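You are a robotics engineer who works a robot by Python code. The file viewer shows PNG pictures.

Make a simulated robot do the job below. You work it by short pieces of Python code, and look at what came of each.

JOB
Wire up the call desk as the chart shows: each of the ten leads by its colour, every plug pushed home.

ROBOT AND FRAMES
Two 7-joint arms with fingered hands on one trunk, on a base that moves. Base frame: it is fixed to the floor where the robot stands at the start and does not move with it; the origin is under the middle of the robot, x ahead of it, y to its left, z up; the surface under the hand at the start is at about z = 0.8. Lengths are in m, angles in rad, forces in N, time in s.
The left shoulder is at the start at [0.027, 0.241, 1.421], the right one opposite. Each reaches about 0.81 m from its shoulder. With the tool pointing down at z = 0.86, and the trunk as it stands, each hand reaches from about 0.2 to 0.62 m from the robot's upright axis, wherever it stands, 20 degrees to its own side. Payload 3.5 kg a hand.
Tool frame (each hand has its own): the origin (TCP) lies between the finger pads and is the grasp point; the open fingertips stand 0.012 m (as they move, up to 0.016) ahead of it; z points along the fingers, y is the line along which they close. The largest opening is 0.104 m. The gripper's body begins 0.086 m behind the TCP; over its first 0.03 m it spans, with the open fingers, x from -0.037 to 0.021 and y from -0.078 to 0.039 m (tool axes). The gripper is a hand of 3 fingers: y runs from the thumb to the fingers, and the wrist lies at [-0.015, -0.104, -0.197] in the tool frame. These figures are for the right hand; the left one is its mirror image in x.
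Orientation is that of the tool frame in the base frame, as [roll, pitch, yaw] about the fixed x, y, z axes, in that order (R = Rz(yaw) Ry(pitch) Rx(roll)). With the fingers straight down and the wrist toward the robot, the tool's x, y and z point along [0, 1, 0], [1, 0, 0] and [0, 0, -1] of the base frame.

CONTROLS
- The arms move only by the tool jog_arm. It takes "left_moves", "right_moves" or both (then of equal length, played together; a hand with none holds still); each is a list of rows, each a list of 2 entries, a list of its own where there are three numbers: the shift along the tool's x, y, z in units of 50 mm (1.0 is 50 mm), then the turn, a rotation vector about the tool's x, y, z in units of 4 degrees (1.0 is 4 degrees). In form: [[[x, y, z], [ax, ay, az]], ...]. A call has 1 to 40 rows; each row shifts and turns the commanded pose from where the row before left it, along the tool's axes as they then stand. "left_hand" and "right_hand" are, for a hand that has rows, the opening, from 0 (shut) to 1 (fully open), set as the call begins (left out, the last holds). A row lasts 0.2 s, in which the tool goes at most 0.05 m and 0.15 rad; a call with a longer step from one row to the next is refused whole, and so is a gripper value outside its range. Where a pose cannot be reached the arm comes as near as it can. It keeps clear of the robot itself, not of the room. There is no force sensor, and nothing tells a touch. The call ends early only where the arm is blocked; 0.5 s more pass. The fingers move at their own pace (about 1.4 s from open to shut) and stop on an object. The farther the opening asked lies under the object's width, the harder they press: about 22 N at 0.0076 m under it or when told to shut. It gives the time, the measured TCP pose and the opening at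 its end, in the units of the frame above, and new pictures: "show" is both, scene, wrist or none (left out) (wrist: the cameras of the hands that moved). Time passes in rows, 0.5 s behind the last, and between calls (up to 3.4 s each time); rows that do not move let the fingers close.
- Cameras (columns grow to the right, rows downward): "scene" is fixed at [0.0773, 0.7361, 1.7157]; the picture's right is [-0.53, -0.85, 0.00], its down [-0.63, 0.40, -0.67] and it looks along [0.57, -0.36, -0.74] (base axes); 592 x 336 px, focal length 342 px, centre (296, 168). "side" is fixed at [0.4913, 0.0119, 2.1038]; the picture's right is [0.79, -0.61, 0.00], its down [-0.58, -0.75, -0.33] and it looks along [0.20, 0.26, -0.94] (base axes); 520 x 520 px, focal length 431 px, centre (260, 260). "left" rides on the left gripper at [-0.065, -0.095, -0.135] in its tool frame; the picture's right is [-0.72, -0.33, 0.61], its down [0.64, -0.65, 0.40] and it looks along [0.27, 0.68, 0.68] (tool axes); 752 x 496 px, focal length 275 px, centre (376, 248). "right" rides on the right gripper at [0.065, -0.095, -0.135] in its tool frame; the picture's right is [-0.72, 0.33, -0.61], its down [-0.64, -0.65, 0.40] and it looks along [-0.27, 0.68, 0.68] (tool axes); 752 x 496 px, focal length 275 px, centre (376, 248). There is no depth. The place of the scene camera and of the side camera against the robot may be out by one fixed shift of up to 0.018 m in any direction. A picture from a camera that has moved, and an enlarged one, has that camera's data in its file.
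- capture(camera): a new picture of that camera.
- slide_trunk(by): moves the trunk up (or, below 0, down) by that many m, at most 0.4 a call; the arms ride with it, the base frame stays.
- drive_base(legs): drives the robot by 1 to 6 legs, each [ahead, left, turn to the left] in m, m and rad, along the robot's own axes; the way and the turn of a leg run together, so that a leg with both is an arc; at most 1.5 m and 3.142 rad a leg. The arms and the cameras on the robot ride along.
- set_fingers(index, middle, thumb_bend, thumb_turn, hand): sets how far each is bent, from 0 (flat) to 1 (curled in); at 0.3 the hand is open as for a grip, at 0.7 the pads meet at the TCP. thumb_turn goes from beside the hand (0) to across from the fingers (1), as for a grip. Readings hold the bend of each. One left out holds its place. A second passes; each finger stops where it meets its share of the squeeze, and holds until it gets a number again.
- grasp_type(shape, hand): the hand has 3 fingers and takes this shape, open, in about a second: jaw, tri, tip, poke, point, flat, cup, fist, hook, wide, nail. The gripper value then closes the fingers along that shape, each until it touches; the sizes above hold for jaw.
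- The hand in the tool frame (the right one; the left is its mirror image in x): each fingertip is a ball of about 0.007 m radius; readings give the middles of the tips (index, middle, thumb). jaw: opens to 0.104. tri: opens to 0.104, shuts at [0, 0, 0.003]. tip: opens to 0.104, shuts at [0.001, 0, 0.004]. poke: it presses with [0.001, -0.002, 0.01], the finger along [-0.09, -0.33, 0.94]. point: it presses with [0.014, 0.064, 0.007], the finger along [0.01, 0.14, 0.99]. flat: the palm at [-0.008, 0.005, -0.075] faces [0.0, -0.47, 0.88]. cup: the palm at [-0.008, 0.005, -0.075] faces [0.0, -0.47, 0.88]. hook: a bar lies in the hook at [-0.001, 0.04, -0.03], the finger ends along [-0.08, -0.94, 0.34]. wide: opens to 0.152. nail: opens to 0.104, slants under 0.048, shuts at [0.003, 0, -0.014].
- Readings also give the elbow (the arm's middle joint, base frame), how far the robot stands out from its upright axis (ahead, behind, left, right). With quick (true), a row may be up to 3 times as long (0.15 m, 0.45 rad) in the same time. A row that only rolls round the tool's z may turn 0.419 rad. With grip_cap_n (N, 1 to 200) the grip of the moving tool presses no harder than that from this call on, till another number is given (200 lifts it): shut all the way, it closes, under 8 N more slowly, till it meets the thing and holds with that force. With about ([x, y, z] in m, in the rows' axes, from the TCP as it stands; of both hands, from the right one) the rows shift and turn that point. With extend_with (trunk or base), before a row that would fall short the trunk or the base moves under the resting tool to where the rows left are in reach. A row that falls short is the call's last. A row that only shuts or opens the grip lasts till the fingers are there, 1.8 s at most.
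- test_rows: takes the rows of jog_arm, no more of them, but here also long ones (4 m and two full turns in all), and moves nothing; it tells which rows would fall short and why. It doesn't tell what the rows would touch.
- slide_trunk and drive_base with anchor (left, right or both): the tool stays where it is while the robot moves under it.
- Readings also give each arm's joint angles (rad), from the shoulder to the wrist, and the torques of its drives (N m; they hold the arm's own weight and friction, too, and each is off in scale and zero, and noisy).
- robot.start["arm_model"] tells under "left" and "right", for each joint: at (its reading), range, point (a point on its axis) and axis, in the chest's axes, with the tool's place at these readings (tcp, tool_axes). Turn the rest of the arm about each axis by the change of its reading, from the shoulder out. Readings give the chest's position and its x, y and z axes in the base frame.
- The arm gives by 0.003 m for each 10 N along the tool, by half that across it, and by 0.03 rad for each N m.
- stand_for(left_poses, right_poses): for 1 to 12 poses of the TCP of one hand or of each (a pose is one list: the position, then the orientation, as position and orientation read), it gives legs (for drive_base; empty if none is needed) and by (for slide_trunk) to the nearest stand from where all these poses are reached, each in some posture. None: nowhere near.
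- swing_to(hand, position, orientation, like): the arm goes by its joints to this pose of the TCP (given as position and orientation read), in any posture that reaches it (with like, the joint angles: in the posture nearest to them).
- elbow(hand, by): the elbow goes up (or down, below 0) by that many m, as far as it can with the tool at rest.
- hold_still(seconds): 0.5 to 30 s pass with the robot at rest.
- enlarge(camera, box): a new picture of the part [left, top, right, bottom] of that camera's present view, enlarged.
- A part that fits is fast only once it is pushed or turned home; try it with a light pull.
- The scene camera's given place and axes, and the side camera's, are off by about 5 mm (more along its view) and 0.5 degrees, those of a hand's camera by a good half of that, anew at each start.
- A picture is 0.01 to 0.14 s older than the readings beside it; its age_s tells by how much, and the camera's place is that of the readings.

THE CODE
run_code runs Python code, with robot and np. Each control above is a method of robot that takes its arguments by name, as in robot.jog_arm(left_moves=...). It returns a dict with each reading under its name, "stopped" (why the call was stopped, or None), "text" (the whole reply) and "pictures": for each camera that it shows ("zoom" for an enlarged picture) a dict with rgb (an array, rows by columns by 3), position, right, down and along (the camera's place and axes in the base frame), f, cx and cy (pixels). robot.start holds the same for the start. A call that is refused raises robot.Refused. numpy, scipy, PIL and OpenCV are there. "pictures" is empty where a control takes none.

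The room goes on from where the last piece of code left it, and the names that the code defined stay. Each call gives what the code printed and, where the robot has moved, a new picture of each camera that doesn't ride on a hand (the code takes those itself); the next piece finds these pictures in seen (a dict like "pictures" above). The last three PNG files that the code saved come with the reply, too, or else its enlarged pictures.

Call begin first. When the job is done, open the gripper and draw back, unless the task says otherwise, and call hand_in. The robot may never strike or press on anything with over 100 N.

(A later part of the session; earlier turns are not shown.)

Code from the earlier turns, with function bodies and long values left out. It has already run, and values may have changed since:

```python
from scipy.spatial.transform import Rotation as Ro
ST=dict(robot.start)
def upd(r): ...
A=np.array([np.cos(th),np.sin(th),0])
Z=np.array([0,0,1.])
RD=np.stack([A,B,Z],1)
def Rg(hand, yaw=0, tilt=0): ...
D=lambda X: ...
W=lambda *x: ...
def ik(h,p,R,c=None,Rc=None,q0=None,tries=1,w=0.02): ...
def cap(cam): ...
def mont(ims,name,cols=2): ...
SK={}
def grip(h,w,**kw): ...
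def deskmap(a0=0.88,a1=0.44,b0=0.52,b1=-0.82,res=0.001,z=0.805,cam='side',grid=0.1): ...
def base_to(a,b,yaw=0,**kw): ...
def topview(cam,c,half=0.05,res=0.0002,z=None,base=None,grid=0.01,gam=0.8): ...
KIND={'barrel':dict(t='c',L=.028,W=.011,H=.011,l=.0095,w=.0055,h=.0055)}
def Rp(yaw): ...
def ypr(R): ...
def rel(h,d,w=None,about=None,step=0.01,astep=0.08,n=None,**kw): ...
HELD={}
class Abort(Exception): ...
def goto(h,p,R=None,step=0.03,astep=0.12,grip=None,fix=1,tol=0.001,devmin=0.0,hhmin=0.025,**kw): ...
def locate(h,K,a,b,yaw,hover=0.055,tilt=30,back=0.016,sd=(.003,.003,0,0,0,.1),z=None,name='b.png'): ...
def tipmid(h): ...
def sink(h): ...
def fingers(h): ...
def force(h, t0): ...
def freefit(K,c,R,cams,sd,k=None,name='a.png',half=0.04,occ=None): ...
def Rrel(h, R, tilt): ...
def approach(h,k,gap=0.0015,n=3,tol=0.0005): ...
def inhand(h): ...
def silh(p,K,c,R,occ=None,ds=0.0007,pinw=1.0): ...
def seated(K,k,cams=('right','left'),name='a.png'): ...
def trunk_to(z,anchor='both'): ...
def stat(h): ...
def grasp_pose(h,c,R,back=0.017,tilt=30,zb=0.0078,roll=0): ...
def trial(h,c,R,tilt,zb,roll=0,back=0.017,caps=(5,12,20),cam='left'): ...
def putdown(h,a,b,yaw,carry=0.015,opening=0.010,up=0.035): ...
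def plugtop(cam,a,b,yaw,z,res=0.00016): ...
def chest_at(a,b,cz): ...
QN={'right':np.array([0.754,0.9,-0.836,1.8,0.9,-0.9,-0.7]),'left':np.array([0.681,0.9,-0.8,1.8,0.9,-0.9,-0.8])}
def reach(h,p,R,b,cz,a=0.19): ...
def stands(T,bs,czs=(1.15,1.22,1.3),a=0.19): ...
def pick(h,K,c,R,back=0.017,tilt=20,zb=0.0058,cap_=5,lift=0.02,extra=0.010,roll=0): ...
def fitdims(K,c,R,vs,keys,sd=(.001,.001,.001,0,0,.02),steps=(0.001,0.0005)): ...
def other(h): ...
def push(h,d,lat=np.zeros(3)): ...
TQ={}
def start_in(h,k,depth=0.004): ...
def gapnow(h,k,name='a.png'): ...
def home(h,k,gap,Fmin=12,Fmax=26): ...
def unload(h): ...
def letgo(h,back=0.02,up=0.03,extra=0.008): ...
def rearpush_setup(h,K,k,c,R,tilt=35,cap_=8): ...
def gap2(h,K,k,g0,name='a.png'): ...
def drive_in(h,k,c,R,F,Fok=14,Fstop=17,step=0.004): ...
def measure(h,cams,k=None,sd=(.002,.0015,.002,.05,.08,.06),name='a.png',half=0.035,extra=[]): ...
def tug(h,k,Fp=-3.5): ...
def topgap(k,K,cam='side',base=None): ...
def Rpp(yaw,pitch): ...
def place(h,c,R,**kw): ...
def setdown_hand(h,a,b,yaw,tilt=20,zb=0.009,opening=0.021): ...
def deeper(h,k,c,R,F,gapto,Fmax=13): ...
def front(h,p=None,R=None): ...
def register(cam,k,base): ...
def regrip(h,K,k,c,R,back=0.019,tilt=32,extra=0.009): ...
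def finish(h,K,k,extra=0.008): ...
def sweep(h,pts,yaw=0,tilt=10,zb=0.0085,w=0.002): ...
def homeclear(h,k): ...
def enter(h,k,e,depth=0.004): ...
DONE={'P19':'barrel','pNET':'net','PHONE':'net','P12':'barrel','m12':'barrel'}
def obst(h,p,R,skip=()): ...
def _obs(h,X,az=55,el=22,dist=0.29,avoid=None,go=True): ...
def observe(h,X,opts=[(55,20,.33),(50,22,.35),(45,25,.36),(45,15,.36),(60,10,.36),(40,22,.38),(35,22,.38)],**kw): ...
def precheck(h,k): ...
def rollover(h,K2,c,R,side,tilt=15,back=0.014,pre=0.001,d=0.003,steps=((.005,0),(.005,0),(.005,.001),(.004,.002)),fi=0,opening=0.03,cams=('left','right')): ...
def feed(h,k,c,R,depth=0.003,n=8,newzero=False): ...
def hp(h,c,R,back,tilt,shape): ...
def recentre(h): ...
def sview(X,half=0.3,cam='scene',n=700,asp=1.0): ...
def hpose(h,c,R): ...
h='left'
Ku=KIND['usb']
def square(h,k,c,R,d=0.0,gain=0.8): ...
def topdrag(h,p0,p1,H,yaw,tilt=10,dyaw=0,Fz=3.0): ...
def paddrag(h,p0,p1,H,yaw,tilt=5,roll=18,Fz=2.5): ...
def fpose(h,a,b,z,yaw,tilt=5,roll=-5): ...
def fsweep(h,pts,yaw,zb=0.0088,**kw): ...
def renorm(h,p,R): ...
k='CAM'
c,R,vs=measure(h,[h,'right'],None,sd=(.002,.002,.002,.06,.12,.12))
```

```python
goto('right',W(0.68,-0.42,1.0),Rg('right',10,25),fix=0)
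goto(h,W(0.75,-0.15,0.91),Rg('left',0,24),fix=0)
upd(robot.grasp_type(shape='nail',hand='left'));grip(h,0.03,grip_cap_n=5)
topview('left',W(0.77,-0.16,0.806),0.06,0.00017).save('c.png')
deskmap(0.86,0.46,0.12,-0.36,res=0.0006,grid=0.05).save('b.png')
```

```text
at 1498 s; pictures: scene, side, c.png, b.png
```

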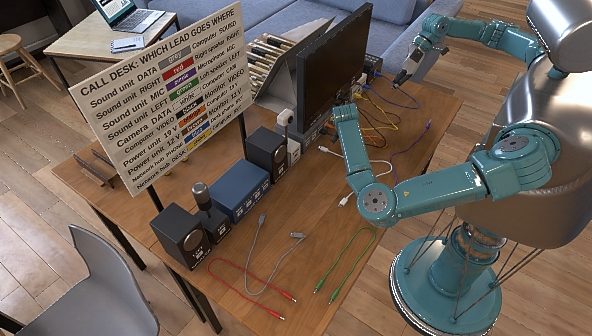

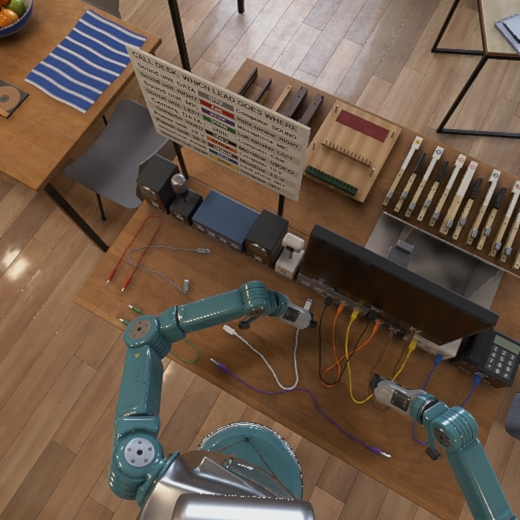

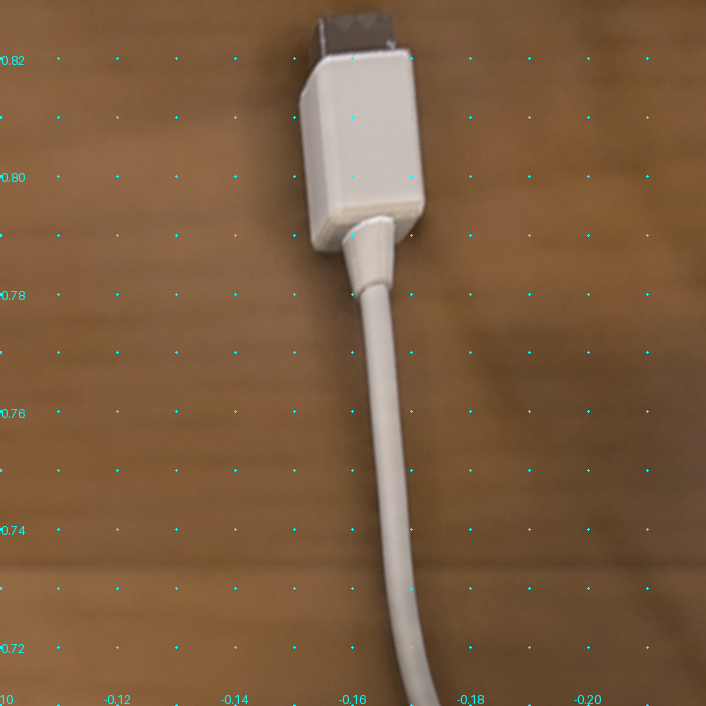

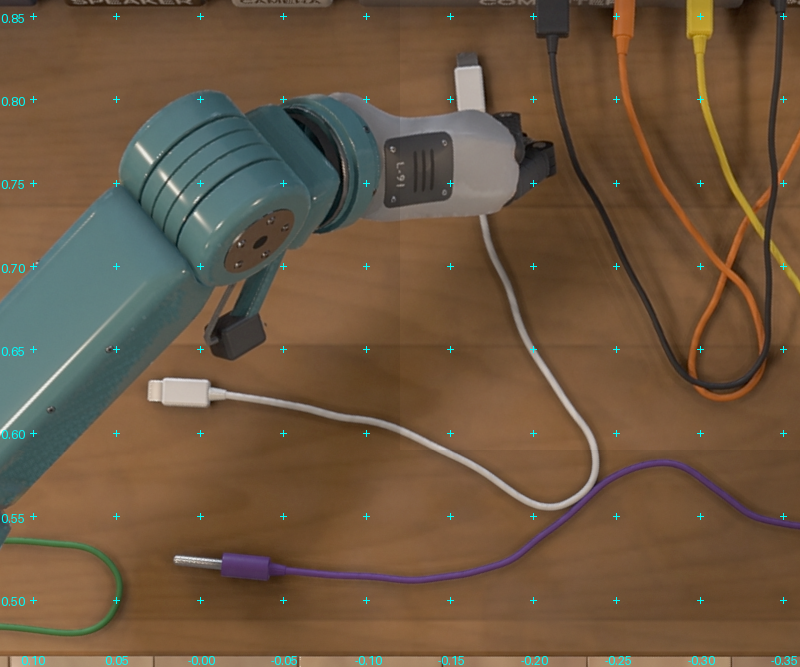

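```python
trunk_to(1.17)
c,R,im=locate(h,Ku,0.818,-0.160,4,tilt=26,back=0.02,hover=0.075)
pick(h,Ku,c,R,back=0.0195,tilt=26,zb=0.0058,cap_=5,lift=0.012,extra=0.008)
grip(h,0,grip_cap_n=14)
place(h,W(0.812,-0.14,0.83),Rp(4),step=0.008,fix=0)
place(h,W(0.81,-0.11,0.845),Rp(0),step=0.01,fix=0)
base_to(0.20,-0.20);print(inhand(h))
k='cam'
place(h,W(0.81,-0.049,0.845),Rp(0),step=0.01,fix=0)
precheck(h,k);print(np.round(ST['left_joint angles'],2),homeclear(h,k))
observe('right',SK[k])
c,R,vs=measure(h,[h,'right'],None,sd=(.002,.002,.002,.06,.12,.12))
```

```text
chest [ 0.2493 -0.2623  1.1712]
located [ 0.82   -0.1599  0.805 ] [ 5.3 -0.  -0. ] shift [ 2.   0.1 -0. ]
down F [ 2.4 -2.4 -5. ]
left [ 0.8057 -0.1612  0.797 ] w 0.0245 bend [0.71, 0.93, 0.5, 1.0] tips [[-2.5, 18.4, -13.7], [-1.9, -20.1, -14.9]] tip z [7.3 8.6]
left [ 0.8082 -0.1595  0.8077] w 0.0116 bend [0.73, 0.98, 0.5, 1.0] tips [[-3.0, 13.0, -13.3], [-2.9, -13.8, -14.8]] tip z [17.3 18.8]
base at [ 0.2007 -0.1997] -0.2
True
elbow 1.10 err 0.000 margin 0.86 front 7.0 hands 0.273 obst 0.104
[ 1.    0.62 -0.91  1.46  1.34 -0.96 -1.2 ] [ 7.  8. 23. 23. 21. 24. 39. 57. 65.]
  plug [ 0.8118 -0.049   0.8454] ypr [0.5 1.5 2.2] grip (array([-20.6,  -0.2,   3.3]), np.float64(26.6))
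at 1513 s; pictures: scene, side, b.png, a.png
```

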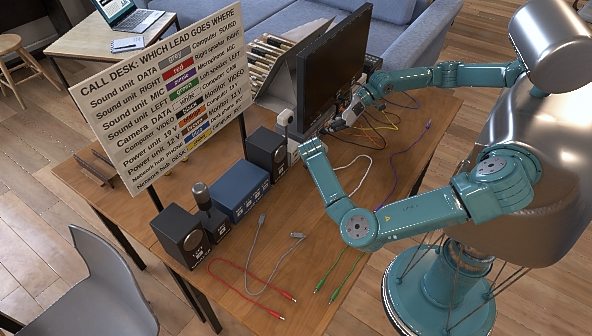

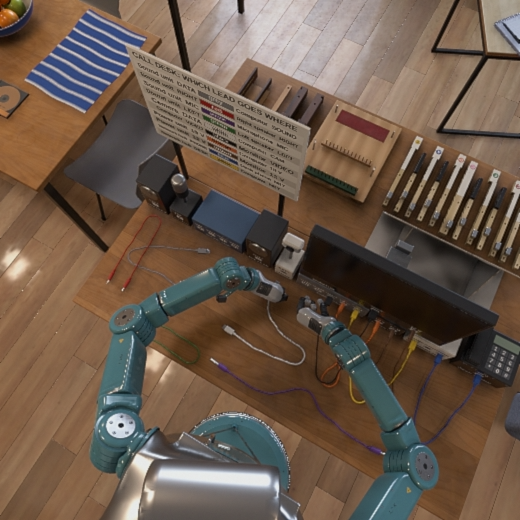

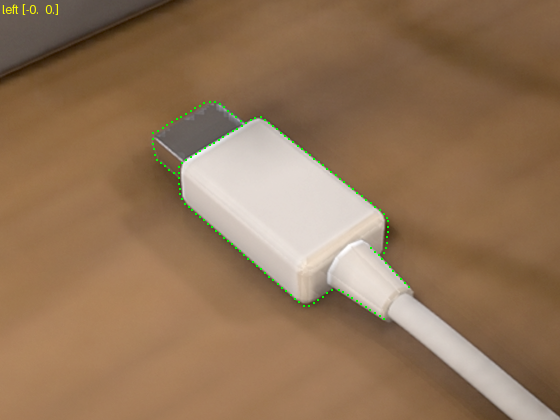

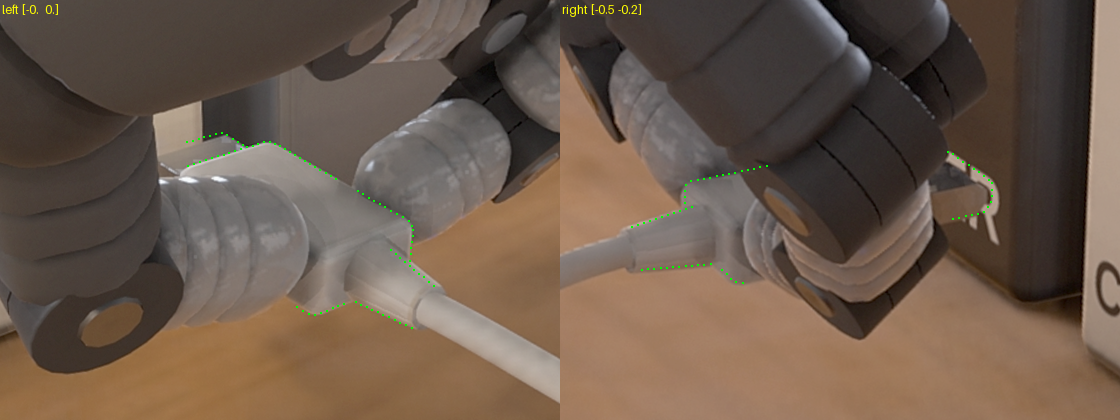

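```python
OPTN=[(68,20,.34),(66,28,.34),(64,15,.35),(62,24,.33),(60,10,.36),(55,20,.33),(50,22,.35),(45,25,.36)]
observe('right',SK[k],opts=OPTN);print(D(cap('right')['position']))
c,R,e=approach(h,k,gap=0.0015)
```

```text
[ 0.7371 -0.3466  0.9576]
  tip [-6.2  0.3 -3.2] gap 15.2 ypr [ 0.3 -0.8  0.7] grip [-20.4   0.4   4. ] reg 0.00 0.46
  tip [-1.9 -0.2  0.4] gap 10.9 ypr [0.2 0.1 0.6] grip [-21.3   0.4   3.4] reg 0.00 0.46
at 1516 s; pictures: scene, side, a.png
```

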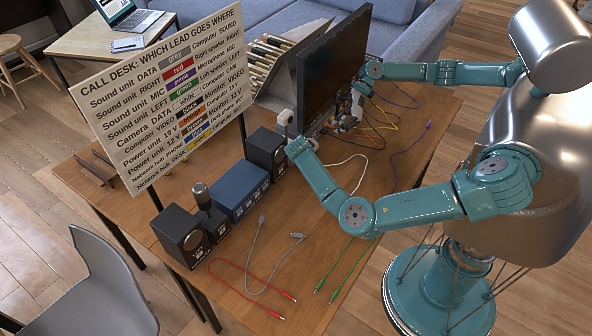

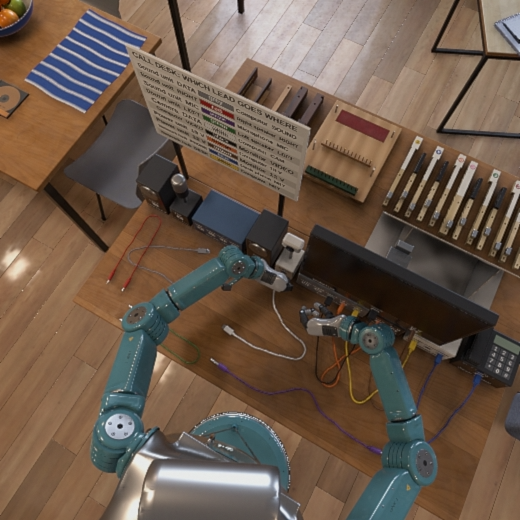

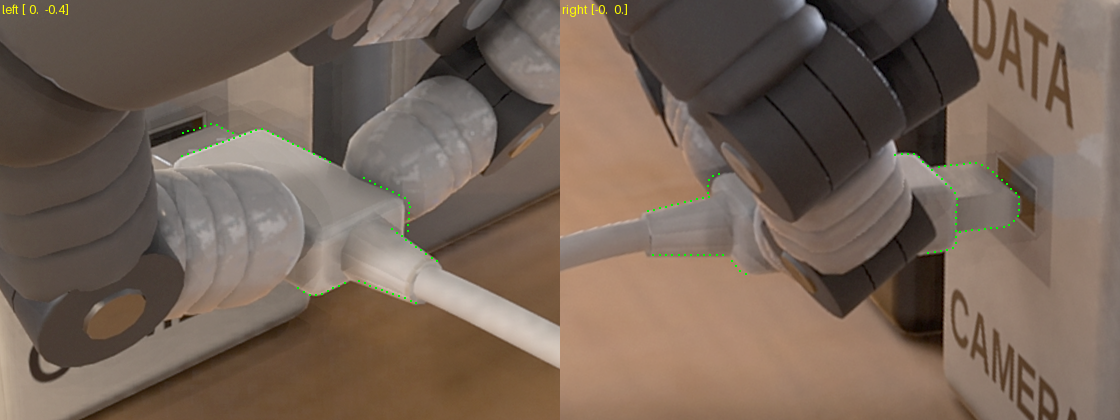

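```python
c,R,F,ok=feed(h,k,c,R,depth=0.0042,newzero=True);print(ok)
```

```text
pushed 2.5 F [ 2.1 -1.4 -0.6] w 0.0103
  tip [ 0.9  1.8 -0.4] gap 8.1 ypr [ 1.6 -0.8  0.2] grip [-21.4   0.1   2.6] reg 0.28 0.42
 pushed 0.0 F [ 0.  -1.1  1.3] w 0.0103
  tip [ 0.6 -0.5  0.2] gap 8.4 ypr [ 2.1 -3.6 -0.9] grip [-21.1   0.    3.4] reg 0.00 0.40
 pushed 2.5 F [ 2.6 -1.   0.3] w 0.0102
  tip [ 0.9 -0.5 -0.2] gap 8.1 ypr [ 1.9 -4.1 -1.3] grip [-20.7  -0.5   3.4] reg 0.28 0.39
 pushed 2.5 F [ 6.7 -2.2 -2.2] w 0.0094
  tip [ 2.3  0.6 -0.1] gap 6.6 ypr [ 3.  -2.9 -0.9] grip [-20.3   0.9   4.5] reg 0.29 0.35
 pushed 1.9 F [ 7.5 -2.9 -1. ] w 0.0094
  tip [ 2.7  0.5 -0.2] gap 6.3 ypr [ 2.7 -3.6 -1.1] grip [-20.6   0.6   3.8] reg 0.29 0.33
 pushed 1.5 F [ 6.3 -2.6  0.1] w 0.0094
  tip [2.6 0.2 0. ] gap 6.3 ypr [ 3.2 -3.4 -1.1] grip [-20.5   1.2   3.9] reg 0.29 0.33
 pushed 1.6 F [10.3 -3.5 -0.9] w 0.0093
  tip [ 3.7  0.6 -0.2] gap 5.2 ypr [ 5.1 -1.6 -1.1] grip [-19.    0.9   3.3] reg 0.29 0.31
True
at 1522 s; pictures: scene, side, b.png
```

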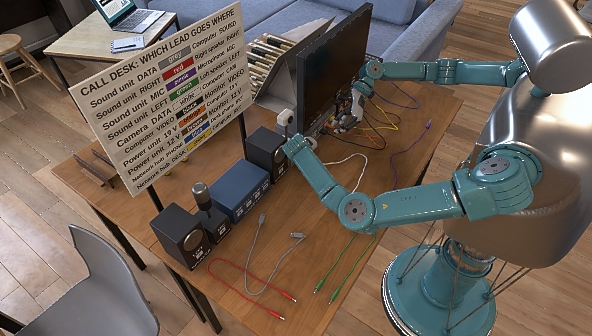

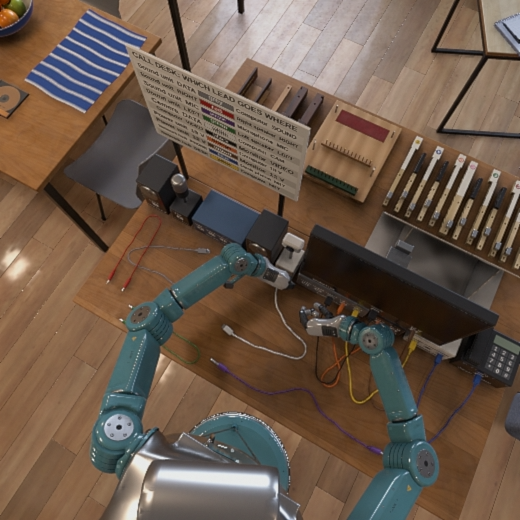

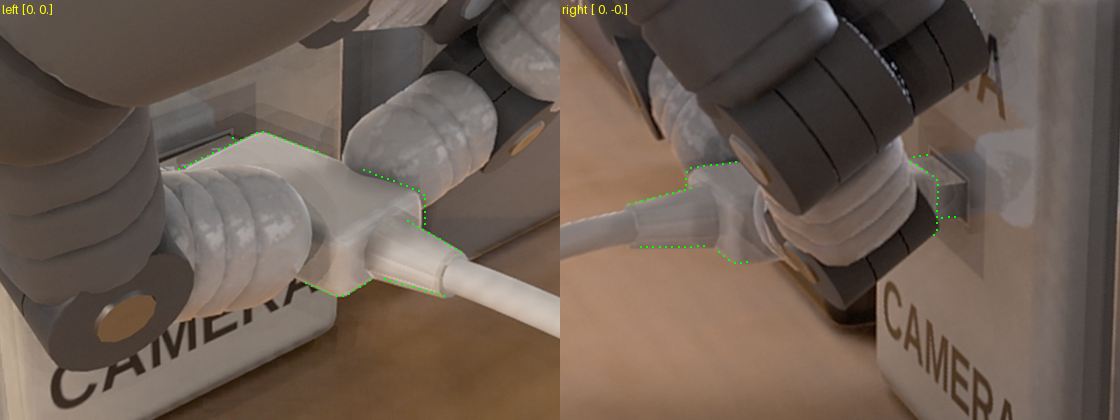

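```python
c,R,F=square(h,k,c,R,0.0)
unload(h);c,R,vs=measure(h,[h,'right'],k,sd=(.002,.0007,.0007,.015,.035,.035),name=None)
grip(h,Ku['W']+0.009,grip_cap_n=6);rel(h,-A*0.006+Z*0.02,step=0.007);rel(h,-A*0.03+Z*0.025,step=0.015)
upd(robot.grasp_type(shape='tip',hand=h));grip(h,0.026,grip_cap_n=6)
c,R=freefit(Ku,c,RD,[h,'right'],(.002,.001,.001,.02,.06,.05),k,occ=fingers(h))
```

```text
squared F [ 6.2 -2.7 -0.2]
  tip [ 4.   0.4 -0.1] gap 5.0 ypr [ 1.6 -2.  -0.3] grip [-18.9  -0.4   3.5] reg 0.32 0.32
  tip [ 3.8 -0.1  0.2] gap 5.2 ypr [ 0.7 -2.6 -0.5] grip [-20.    0.2   2.7] reg 0.31 0.34
plug [ 0.8502 -0.0499  0.8414] [ 1.2 -2.2  1.4] tip-socket [ 3.83 -0.55  0.01] shoulder [-5.16 -0.73  0.36]
at 1531 s; pictures: scene, side, a.png
```

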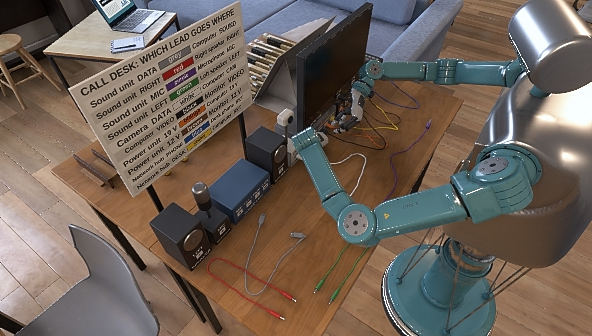

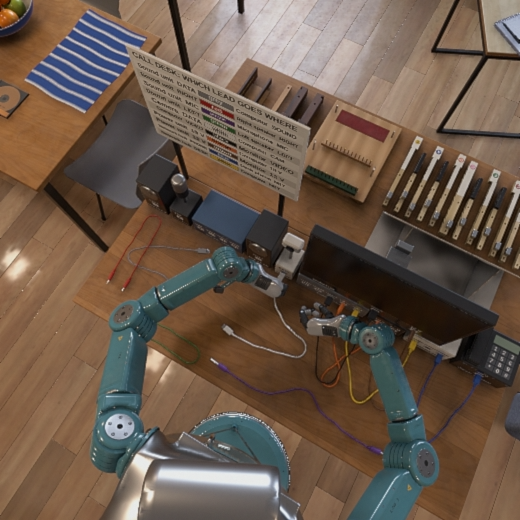

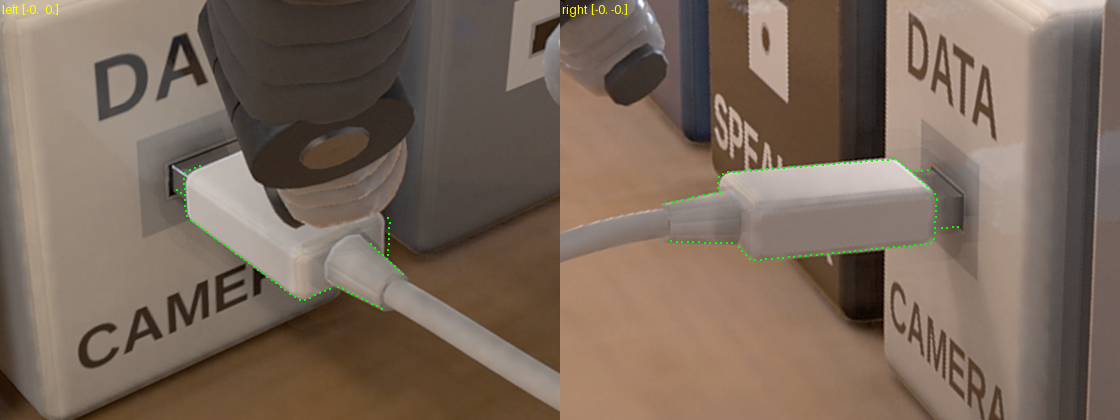

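```python
c,R,F=regrip(h,Ku,k,c,R,back=0.019,tilt=28)
rel(h,-A*0.005,step=0.0015);print(force(h,TQ[h]))
rel(h,-A*0.006,step=0.002);print(force(h,TQ[h]))
rel(h,-A*0.02,step=0.005);grip(h,0,grip_cap_n=14);print(inhand(h))
goto('right',W(0.70,-0.38,1.0),Rg('right',10,25),fix=0)
k='CAM'
place(h,W(0.812,-0.10,0.847),Rp(0),step=0.01,fix=0)
base_to(0.20,-0.265);print(inhand(h))
place(h,W(0.815,-0.167,0.845),Rp(0),step=0.01,fix=0)
precheck(h,k);print(np.round(ST['left_joint angles'],2))
observe('right',SK[k])
c,R,vs=measure(h,[h,'right'],None,sd=(.002,.002,.002,.06,.12,.12))
```

```text
left [ 0.831  -0.0495  0.8445] w 0.0093 bend [0.66, 1.0, 0.65, 1.0] tips [[-0.9, 11.3, 3.4], [0.1, -13.6, 2.8]] tip z [40.  41.1]
  tip [ 4.   1.3 -0.5] gap 5.0 ypr [ 0.2 -3.   1.1] grip [-18.3  -0.4  -0.4] reg 0.38 0.43
[-0.6  1.   0.4]
[-1.2  1.4  0.3]
True
base at [ 0.2027 -0.2643] -0.3
True
elbow 1.25 err 0.000 margin 0.84 front 16.0 hands 0.233 obst 0.034
[ 0.99  0.55 -0.94  1.56  1.15 -0.9  -1.05]
  plug [ 0.8152 -0.1683  0.8441] ypr [ 0.4  1.7 -0.3] grip (array([-19.1,  -0.1,  -0.2]), np.float64(24.9))
at 1549 s; pictures: scene, side, a.png
```

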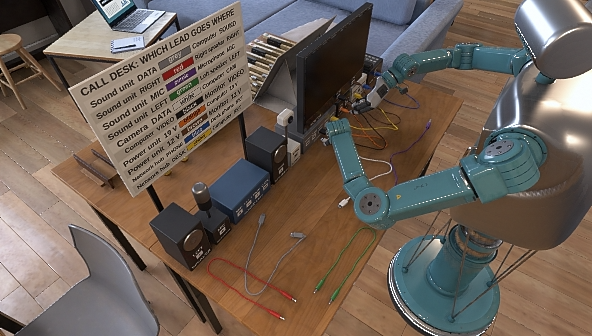

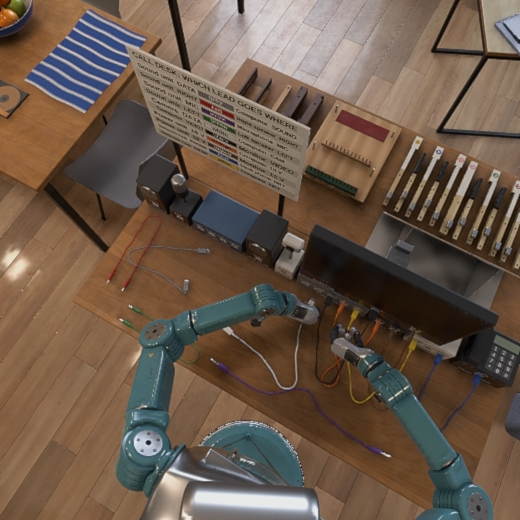

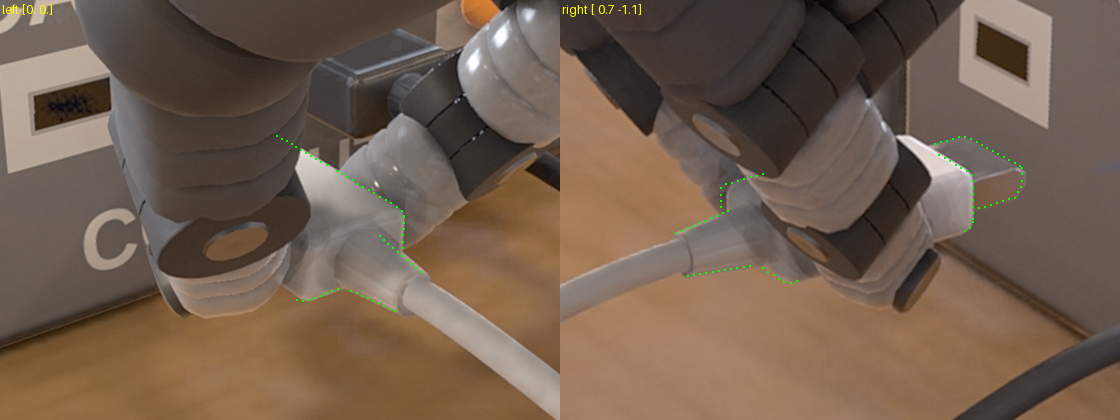

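```python
def insert(h,k,Fok=15,Fstop=19,depth=0.0035):
    c,R,e=approach(h,k,gap=0.0015)
    c,R,F,ok=feed(h,k,c,R,depth=depth,newzero=True);print(ok)
    if ok:
        if abs(ypr(R)[:2]).max()>2.2: c,R,F=square(h,k,c,R,0.001)
        grip(h,0,grip_cap_n=20)
        c,R,F=drive_in(h,k,c,R,F,Fok=Fok,Fstop=Fstop,step=.003)
    return c,R,F
grip(h,0,grip_cap_n=18)
c,R,F=insert(h,k)
```

```text
tip [-4.9 -0.7  2. ] gap 13.9 ypr [ 0.7 -0.   0.5] grip [-18.   -0.1  -1.6] reg 0.28 0.45
  tip [-1.9  1.3 -1.7] gap 10.8 ypr [ 1.3 -0.9  1.1] grip [-18.5   0.8  -0.5] reg 0.26 0.43
  tip [-1.2 -0.2  0.8] gap 10.2 ypr [-1.1  0.7 -0.8] grip [-19.2   0.1  -1.2] reg 0.26 0.44
  tip [-1.  -0.   0.1] gap 10.0 ypr [-0.1  0.2 -0.1] grip [-19.1   0.2  -1.3] reg 0.26 0.44
 pushed 2.5 F [ 1.7 -0.2  0.2] w 0.0074
  tip [ 0.7  0.1 -0.3] gap 8.3 ypr [ 0.   1.  -0.1] grip [-17.6   0.3  -0.6] reg 0.25 0.41
 pushed 2.5 F [ 4.3 -0.6 -0.3] w 0.0075
  tip [ 2.   0.1 -0.5] gap 7.0 ypr [ 2.1 -0.8 -0.4] grip [-17.    1.1  -0.7] reg 0.30 0.39
 pushed 1.5 F [ 4.2 -0.2  0.5] w 0.0077
  tip [ 2.2 -0.6 -0.4] gap 6.8 ypr [ 1.6 -0.7  0.1] grip [-17.6  -0.   -1.1] reg 0.28 0.40
 pushed 1.3 F [ 6.5 -0.5  0.4] w 0.0079
  tip [ 2.5 -0.3  0. ] gap 6.5 ypr [ 2.  -0.2  0.8] grip [-17.2   0.   -1.3] reg 0.29 0.40
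 pushed 1.0 F [ 7.5 -0.8  0.2] w 0.0079
  tip [ 2.5 -0.6 -0.5] gap 6.5 ypr [ 1.6 -1.4  0.7] grip [-17.5   0.3  -2. ] reg 0.29 0.41
 pushed 1.0 F [ 4.1 -0.4  0.9] w 0.0084
  tip [3.4 0.2 0.1] gap 5.6 ypr [-2.9  0.3  2. ] grip [-19.3  -0.3  -1.4] reg 0.27 0.41
True
 squared F [7.  0.2 1. ]
  tip [ 4.1 -0.7 -0.2] gap 4.8 ypr [ 2.2 -1.8 -0.5] grip [-18.3   1.5  -0.6] reg 0.30 0.39
 pushed 3.0 F [10.3  2.3  0.4] w 0.0085
  tip [ 4.9 -0.2 -0.6] gap 4.1 ypr [ 2.8  1.2 -0.3] grip [-17.7   1.3  -0.4] reg 0.25 0.39
 pushed 3.0 F [11.7  1.4 -0.5] w 0.0084
  tip [ 8.3  0.5 -0.3] gap 0.7 ypr [-0.  -2.1 -0.4] grip [-17.9   2.1  -0.6] reg 0.33 0.36
 pushed 3.0 F [14.   1.3  0.3] w 0.0084
  tip [ 9.3 -0.1 -0.5] gap -0.3 ypr [-0.6 -1.   0.3] grip [-17.8   0.5  -0.9] reg 0.31 0.34
 pushed 3.0 F [17.9  1.4  0.1] w 0.0085
  tip [ 9.5 -0.  -0.6] gap -0.5 ypr [-0.4 -1.2 -0.1] grip [-17.9   0.9   0.8] reg 0.32 0.34
at 1561 s; pictures: scene, side, b.png, a.png
```

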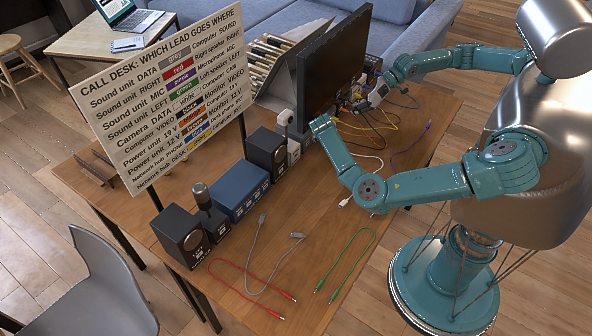

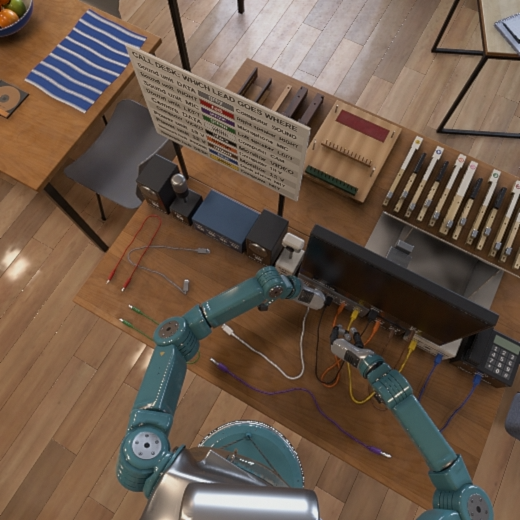

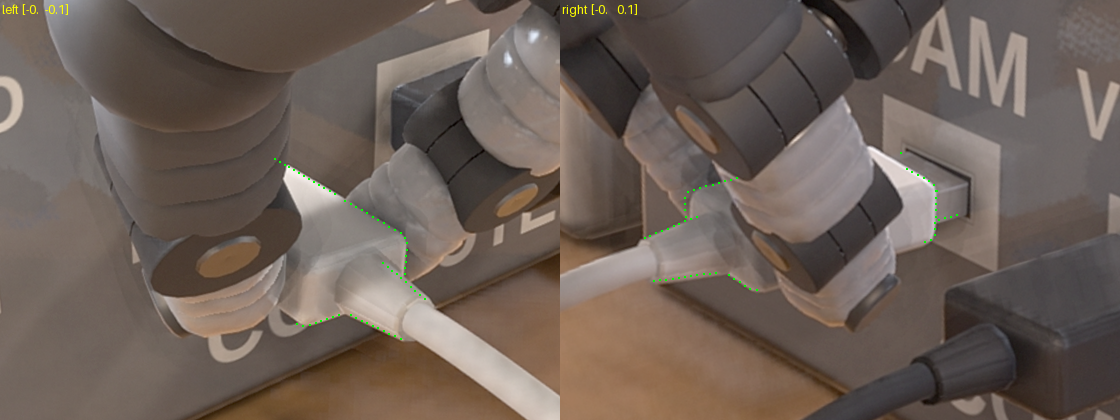

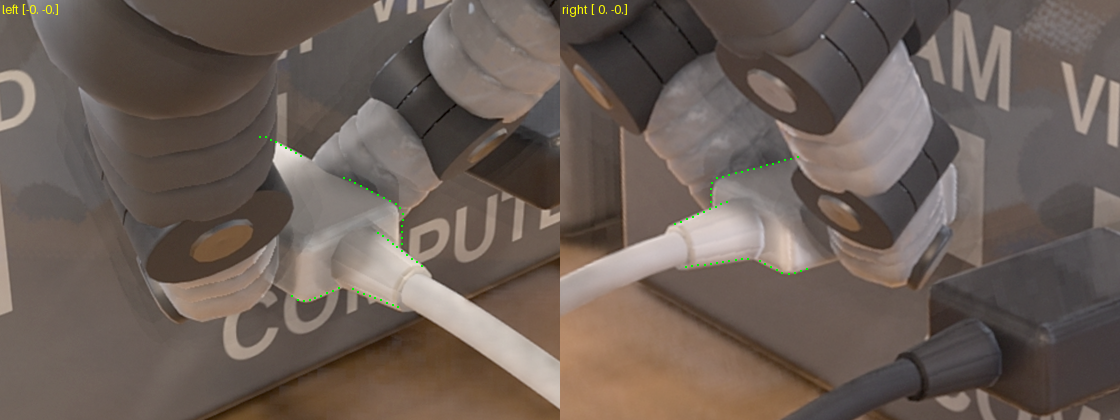

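```python
letgo(h,back=0.035,up=0.045,extra=0.005);c,R=seated(Ku,k);DONE['CAM']='usb'
goto(h,W(0.70,-0.06,0.96),Rg('left',20,24),fix=0)
goto('right',W(0.68,-0.45,1.0),Rg('right',10,25),fix=0)
base_to(0.19,-0.17);trunk_to(1.24)
upd(robot.grasp_type(shape='nail',hand='left'));grip(h,0.03,grip_cap_n=5)
goto(h,W(0.63,0.03,0.92),Rg('left',70,24),fix=0)
topview('left',W(0.62,0.0,0.806),0.07,0.0002).save('c.png');print(np.round(ST['left_joint angles'],2))
```

```text
plug [ 0.8552 -0.1671  0.8413] [-0.   0.1  0. ] tip-socket [1.9  0.24 0.23] shoulder [-0.2   0.24  0.22]
base at [ 0.1864 -0.1658] -0.4
chest [ 0.2249 -0.1683  1.238 ]
[ 0.61  0.68 -0.88  2.26  0.16 -1.66  0.52]
at 1579 s; pictures: scene, side, a.png, c.png
```

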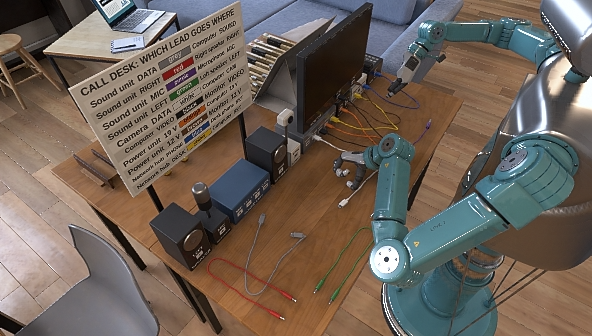

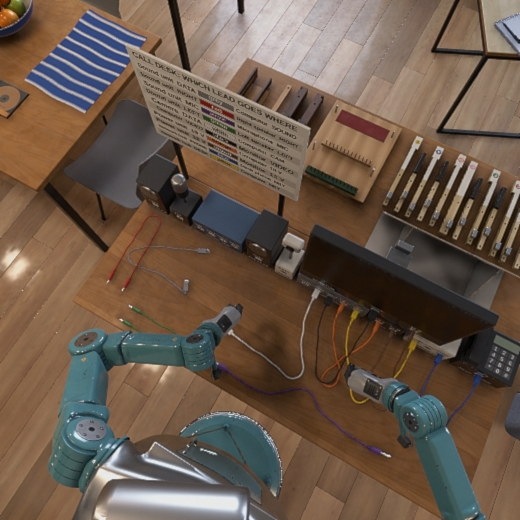

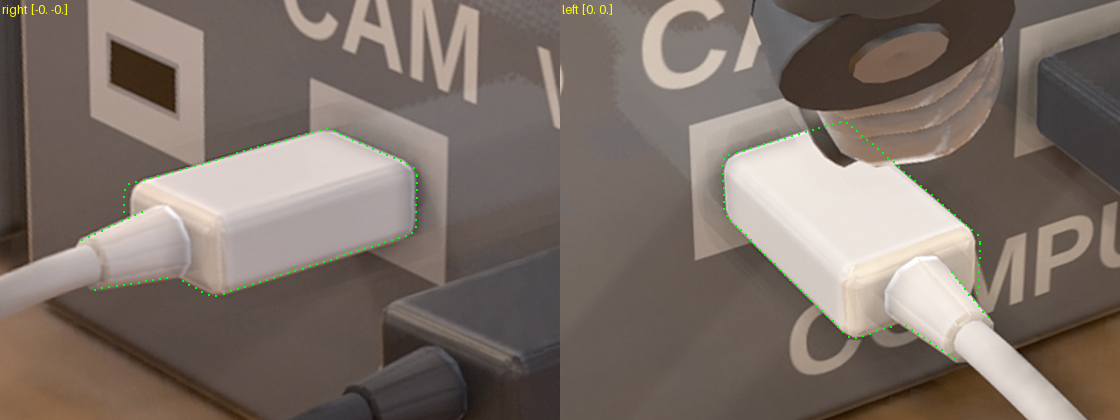

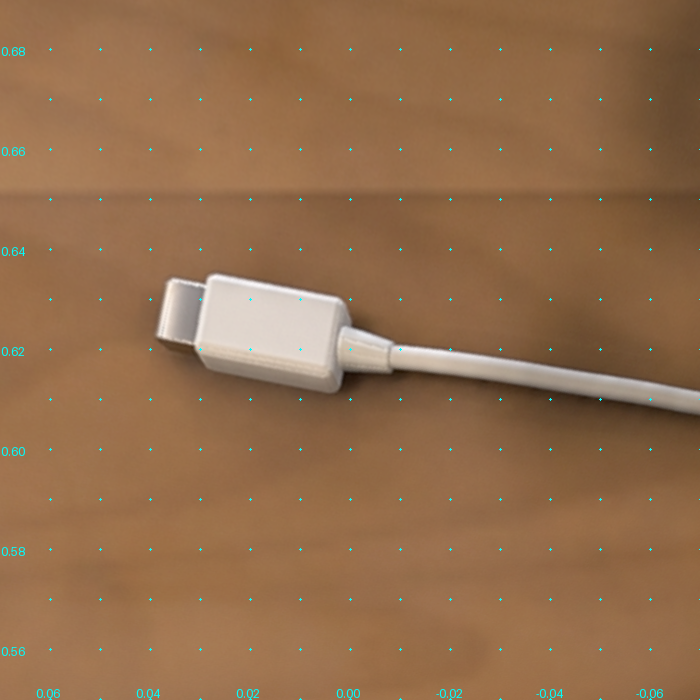

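```python
k='cam'
c,R,im=locate(h,Ku,0.625,0.029,81,tilt=26,back=0.02)
pick(h,Ku,c,R,back=0.0195,tilt=26,zb=0.0058,cap_=5,lift=0.012,extra=0.009)
grip(h,0,grip_cap_n=14)
place(h,W(0.67,0.02,0.85),Rp(60),step=0.012,fix=0);print(inhand(h))
place(h,W(0.75,-0.01,0.855),Rp(25),step=0.012,fix=0)
trunk_to(1.17)
place(h,W(0.81,-0.049,0.845),Rp(0),step=0.01,fix=0)
precheck(h,k);print(np.round(ST['left_joint angles'],2),homeclear(h,k))
observe('right',SK[k],opts=OPTN)
c,R,vs=measure(h,[h,'right'],None,sd=(.002,.002,.002,.06,.12,.12))
```

```text
located [0.6245 0.0282 0.805 ] [78.8 -0.   0. ] shift [-0.5 -0.8 -0. ]
down F [-0.1 -2.4 -5.3]
left [0.6224 0.0182 0.7963] w 0.0261 bend [0.72, 0.93, 0.5, 1.0] tips [[-2.3, 19.5, -14.1], [-2.5, -20.4, -14.8]] tip z [7.1 7.4]
left [0.6224 0.0196 0.8066] w 0.0126 bend [0.74, 0.97, 0.5, 1.0] tips [[-3.1, 13.0, -13.8], [-2.4, -14.3, -15.9]] tip z [16.6 18.9]
True
chest [ 0.2441 -0.1692  1.1697]
elbow 0.96 err 0.000 margin 0.76 front 3.0 hands 0.283 obst 0.061
[ 1.19  0.59 -1.19  1.38  1.43 -0.82 -1.13] [ 3.  4. 18. 19. 17. 20. 35. 53. 61.]
  plug [ 0.8094 -0.0496  0.8443] ypr [1.6 1.7 1.4] grip (array([-18.1,  -0.4,   2. ]), np.float64(26.9))
at 1595 s; pictures: scene, side, b.png, a.png
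```

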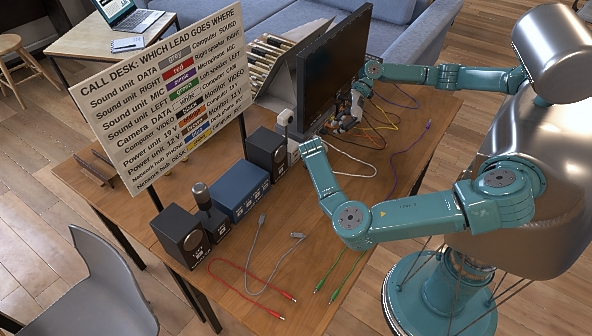

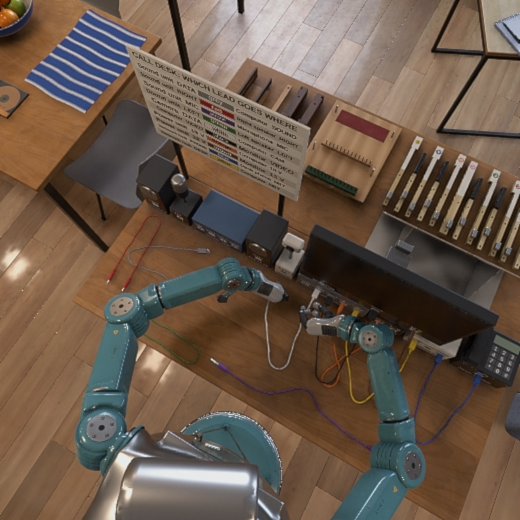

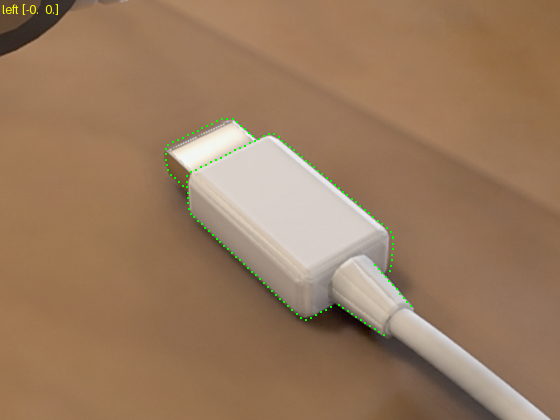

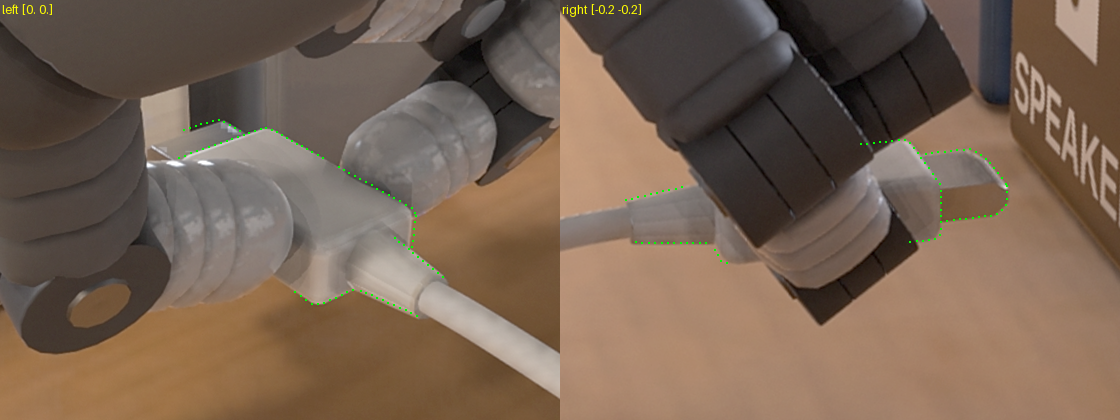

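```python
def start(h,k,depth=0.004):
    c,R,e=approach(h,k,gap=0.0015)
    c,R,F,ok=feed(h,k,c,R,depth=depth,newzero=True);print(ok)
    if ok and abs(ypr(R)[:2]).max()>2.2: c,R,F=square(h,k,c,R,0.0005)
    return c,R,F,ok
def swap(h,k,c,tilt=28,back=0.019,extra=0.009):
    K=HELD[h]['K'];unload(h);grip(h,K['W']+extra,grip_cap_n=6);rel(h,-A*0.006+Z*0.02,step=0.007);rel(h,-A*0.03+Z*0.025,step=0.015)
    upd(robot.grasp_type(shape='tip',hand=h));grip(h,K['W']+0.01,grip_cap_n=6)
    c,R=freefit(K,c,RD,[h,other(h)],(.002,.001,.001,.02 if K['t']=='b' else 0,.06,.05),k,occ=fingers(h),name='b.png')
    e=D(c+R[:,0]*K['l']-SK[k])
    if e[0]<0.0015 or np.hypot(e[1],e[2])>0.002: raise Abort('not in socket?')
    return regrip(h,K,k,c,R,back=back,tilt=tilt,extra=extra)
c,R,F,ok=start(h,k)
if ok:
    c,R,F=swap(h,k,c)
    c,R,F=drive_in(h,k,c,R,F,Fok=15,Fstop=19,step=.003)
```

```text
tip [-5.1  1.  -0.5] gap 14.1 ypr [ 0.3  0.1 -0.1] grip [-18.7   0.3   3.2] reg 0.30 0.45
  tip [-1.5 -1.4 -0.4] gap 10.5 ypr [-0.1 -0.1  0.7] grip [-19.    1.    3.4] reg 0.00 0.40
  tip [-1.5  2.   0.4] gap 10.5 ypr [-0.1 -0.1 -0.1] grip [-18.8  -0.8   3.3] reg 0.30 0.41
  tip [-1.8 -1.6 -0.4] gap 10.8 ypr [-0.  -0.2 -0.1] grip [-19.5   0.5   4.2] reg 0.00 0.40
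 pushed 2.5 F [ 0.7 -0.1  0.6] w 0.0117
  tip [-0.   0.4 -0.2] gap 9.0 ypr [ 0.4 -1.1 -0.4] grip [-19.1   0.5   3.6] reg 0.31 0.37
 pushed 2.5 F [2.1 1.  0.7] w 0.012
  tip [ 2.   0.4 -0.3] gap 7.0 ypr [ 0.  -3.9 -1. ] grip [-18.2   0.2   2.3] reg 0.32 0.32
 pushed 2.0 F [ 6.  -1.  -0.6] w 0.0114
  tip [ 2.8  0.3 -0.1] gap 6.2 ypr [ 0.1 -2.7 -0.4] grip [-19.    0.3   4. ] reg 0.32 0.28
 pushed 1.2 F [ 7.4 -1.8 -0.9] w 0.0113
  tip [ 2.9  0.4 -0.1] gap 6.1 ypr [ 0.5 -2.9 -0.4] grip [-18.9   0.2   4. ] reg 0.32 0.28
 pushed 1.1 F [ 8.3 -2.9 -1. ] w 0.0113
  tip [3.9 0.1 0. ] gap 5.1 ypr [ 1.  -4.4  0.1] grip [-18.7  -0.5   3. ] reg 0.32 0.27
True
 squared F [ 8.1 -1.6 -1.3]
  tip [ 4.1  0.1 -0.1] gap 4.9 ypr [ 0.9 -0.  -0.6] grip [-17.1   0.1   2.7] reg 0.33 0.28
plug [ 0.8501 -0.05    0.8407] [2.1 3.  1. ] tip-socket [ 3.72 -0.42  0.1 ] shoulder [-5.26 -0.76 -0.36]
left [ 0.8308 -0.0505  0.8421] w 0.0112 bend [0.66, 1.0, 0.66, 1.0] tips [[-1.9, 12.4, 4.1], [0.0, -13.6, 2.9]] tip z [36.5 38.6]
  tip [3.8 0.4 0. ] gap 5.2 ypr [1.8 3.1 1.2] grip [-18.7  -0.2  -1. ] reg 0.37 0.44
 pushed 3.0 F [1.5 1.9 2.3] w 0.0109
  tip [ 4.2  0.9 -0.2] gap 4.7 ypr [2.4 1.6 0.5] grip [-19.   -1.2   0.5] reg 0.36 0.44
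 pushed 3.0 F [8.9 0.9 0. ] w 0.011
  tip [ 4.3  0.8 -0.2] gap 4.7 ypr [3.8 1.  0.2] grip [-17.3   0.2  -0.6] reg 0.37 0.42
 pushed 3.0 F [10.3  1.2 -0.2] w 0.0109
  tip [7.8 0.5 0.2] gap 1.2 ypr [2.7 0.4 0.4] grip [-15.9   0.4  -0.4] reg 0.40 0.39
 pushed 3.0 F [11.7  2.   0.5] w 0.0109
  tip [ 9.1  0.5 -0.2] gap -0.1 ypr [ 1.4 -0.8  0.4] grip [-17.    0.5  -0.3] reg 0.41 0.39
 pushed 3.0 F [16.3  0.5 -0.1] w 0.0114
  tip [ 9.3  0.1 -0.4] gap -0.3 ypr [ 0.2 -1.2  0.5] grip [-16.9   0.5  -0.7] reg 0.42 0.37
at 1619 s; pictures: scene, side, b.png, a.png
```

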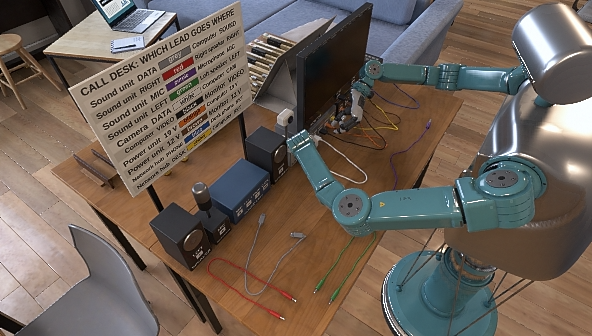

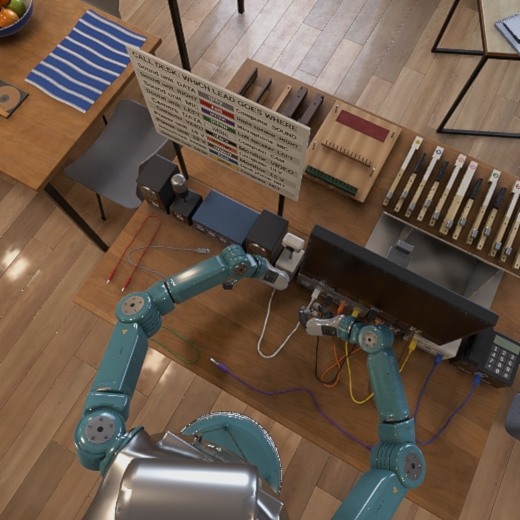

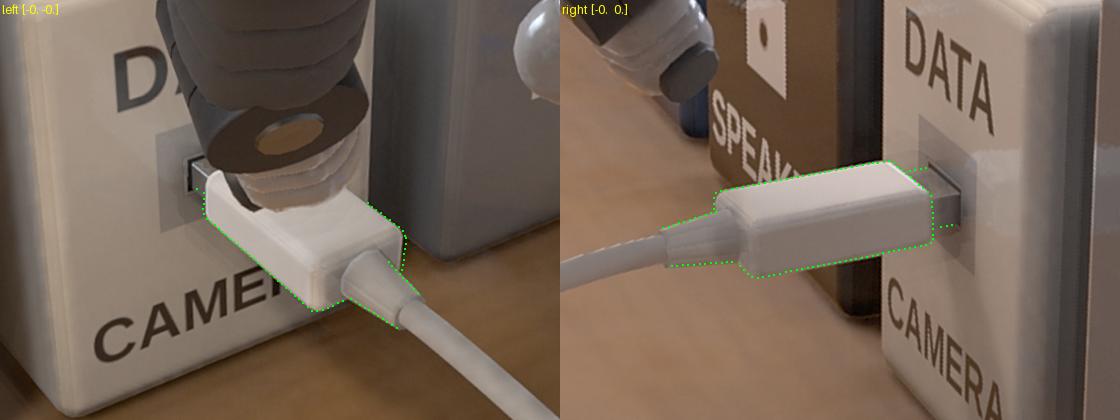

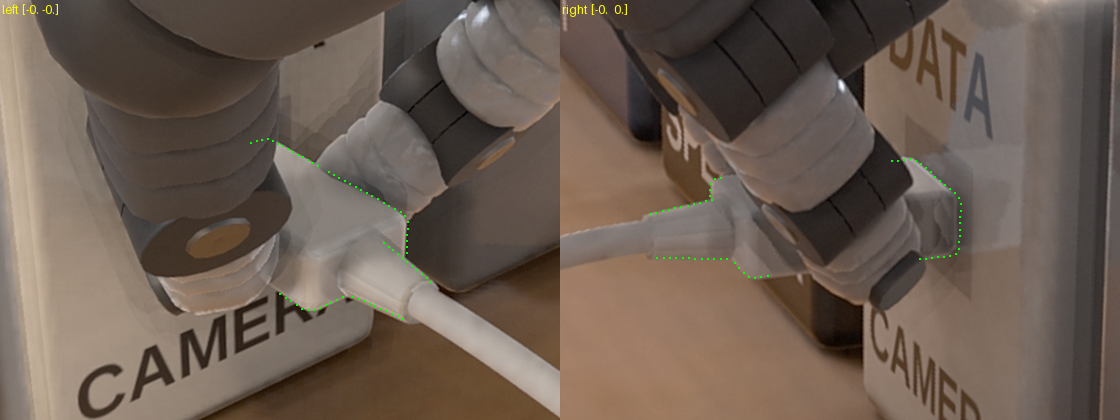

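```python
c,R=finish(h,Ku,k);DONE['cam']='usb'
goto(h,W(0.66,0.08,1.0),Rg('left',0,24),fix=0)
goto('right',W(0.66,-0.36,1.0),Rg('right',10,25),fix=0)
base=cap('side');mont([topgap(x,KIND[DONE[x]],base=base) for x in('cam','CAM','VIDEO','c19')],'b.png',4)
goto(h,W(0.60,-0.08,1.02),Rg('left',-10,24),fix=0)
deskmap(0.88,0.44,0.50,-0.06,res=0.0005,grid=0.05).save('c.png')
```

```text
pushed 1.5 F [17.2  1.2 -0.7] w 0.0117
plug [ 0.8557 -0.0494  0.8412] [-0.6  0.1  0. ] tip-socket [ 2.4  -0.24  0.21] shoulder [ 0.3  -0.21  0.21]
at 1630 s; pictures: scene, side, a.png, b.png, c.png
```

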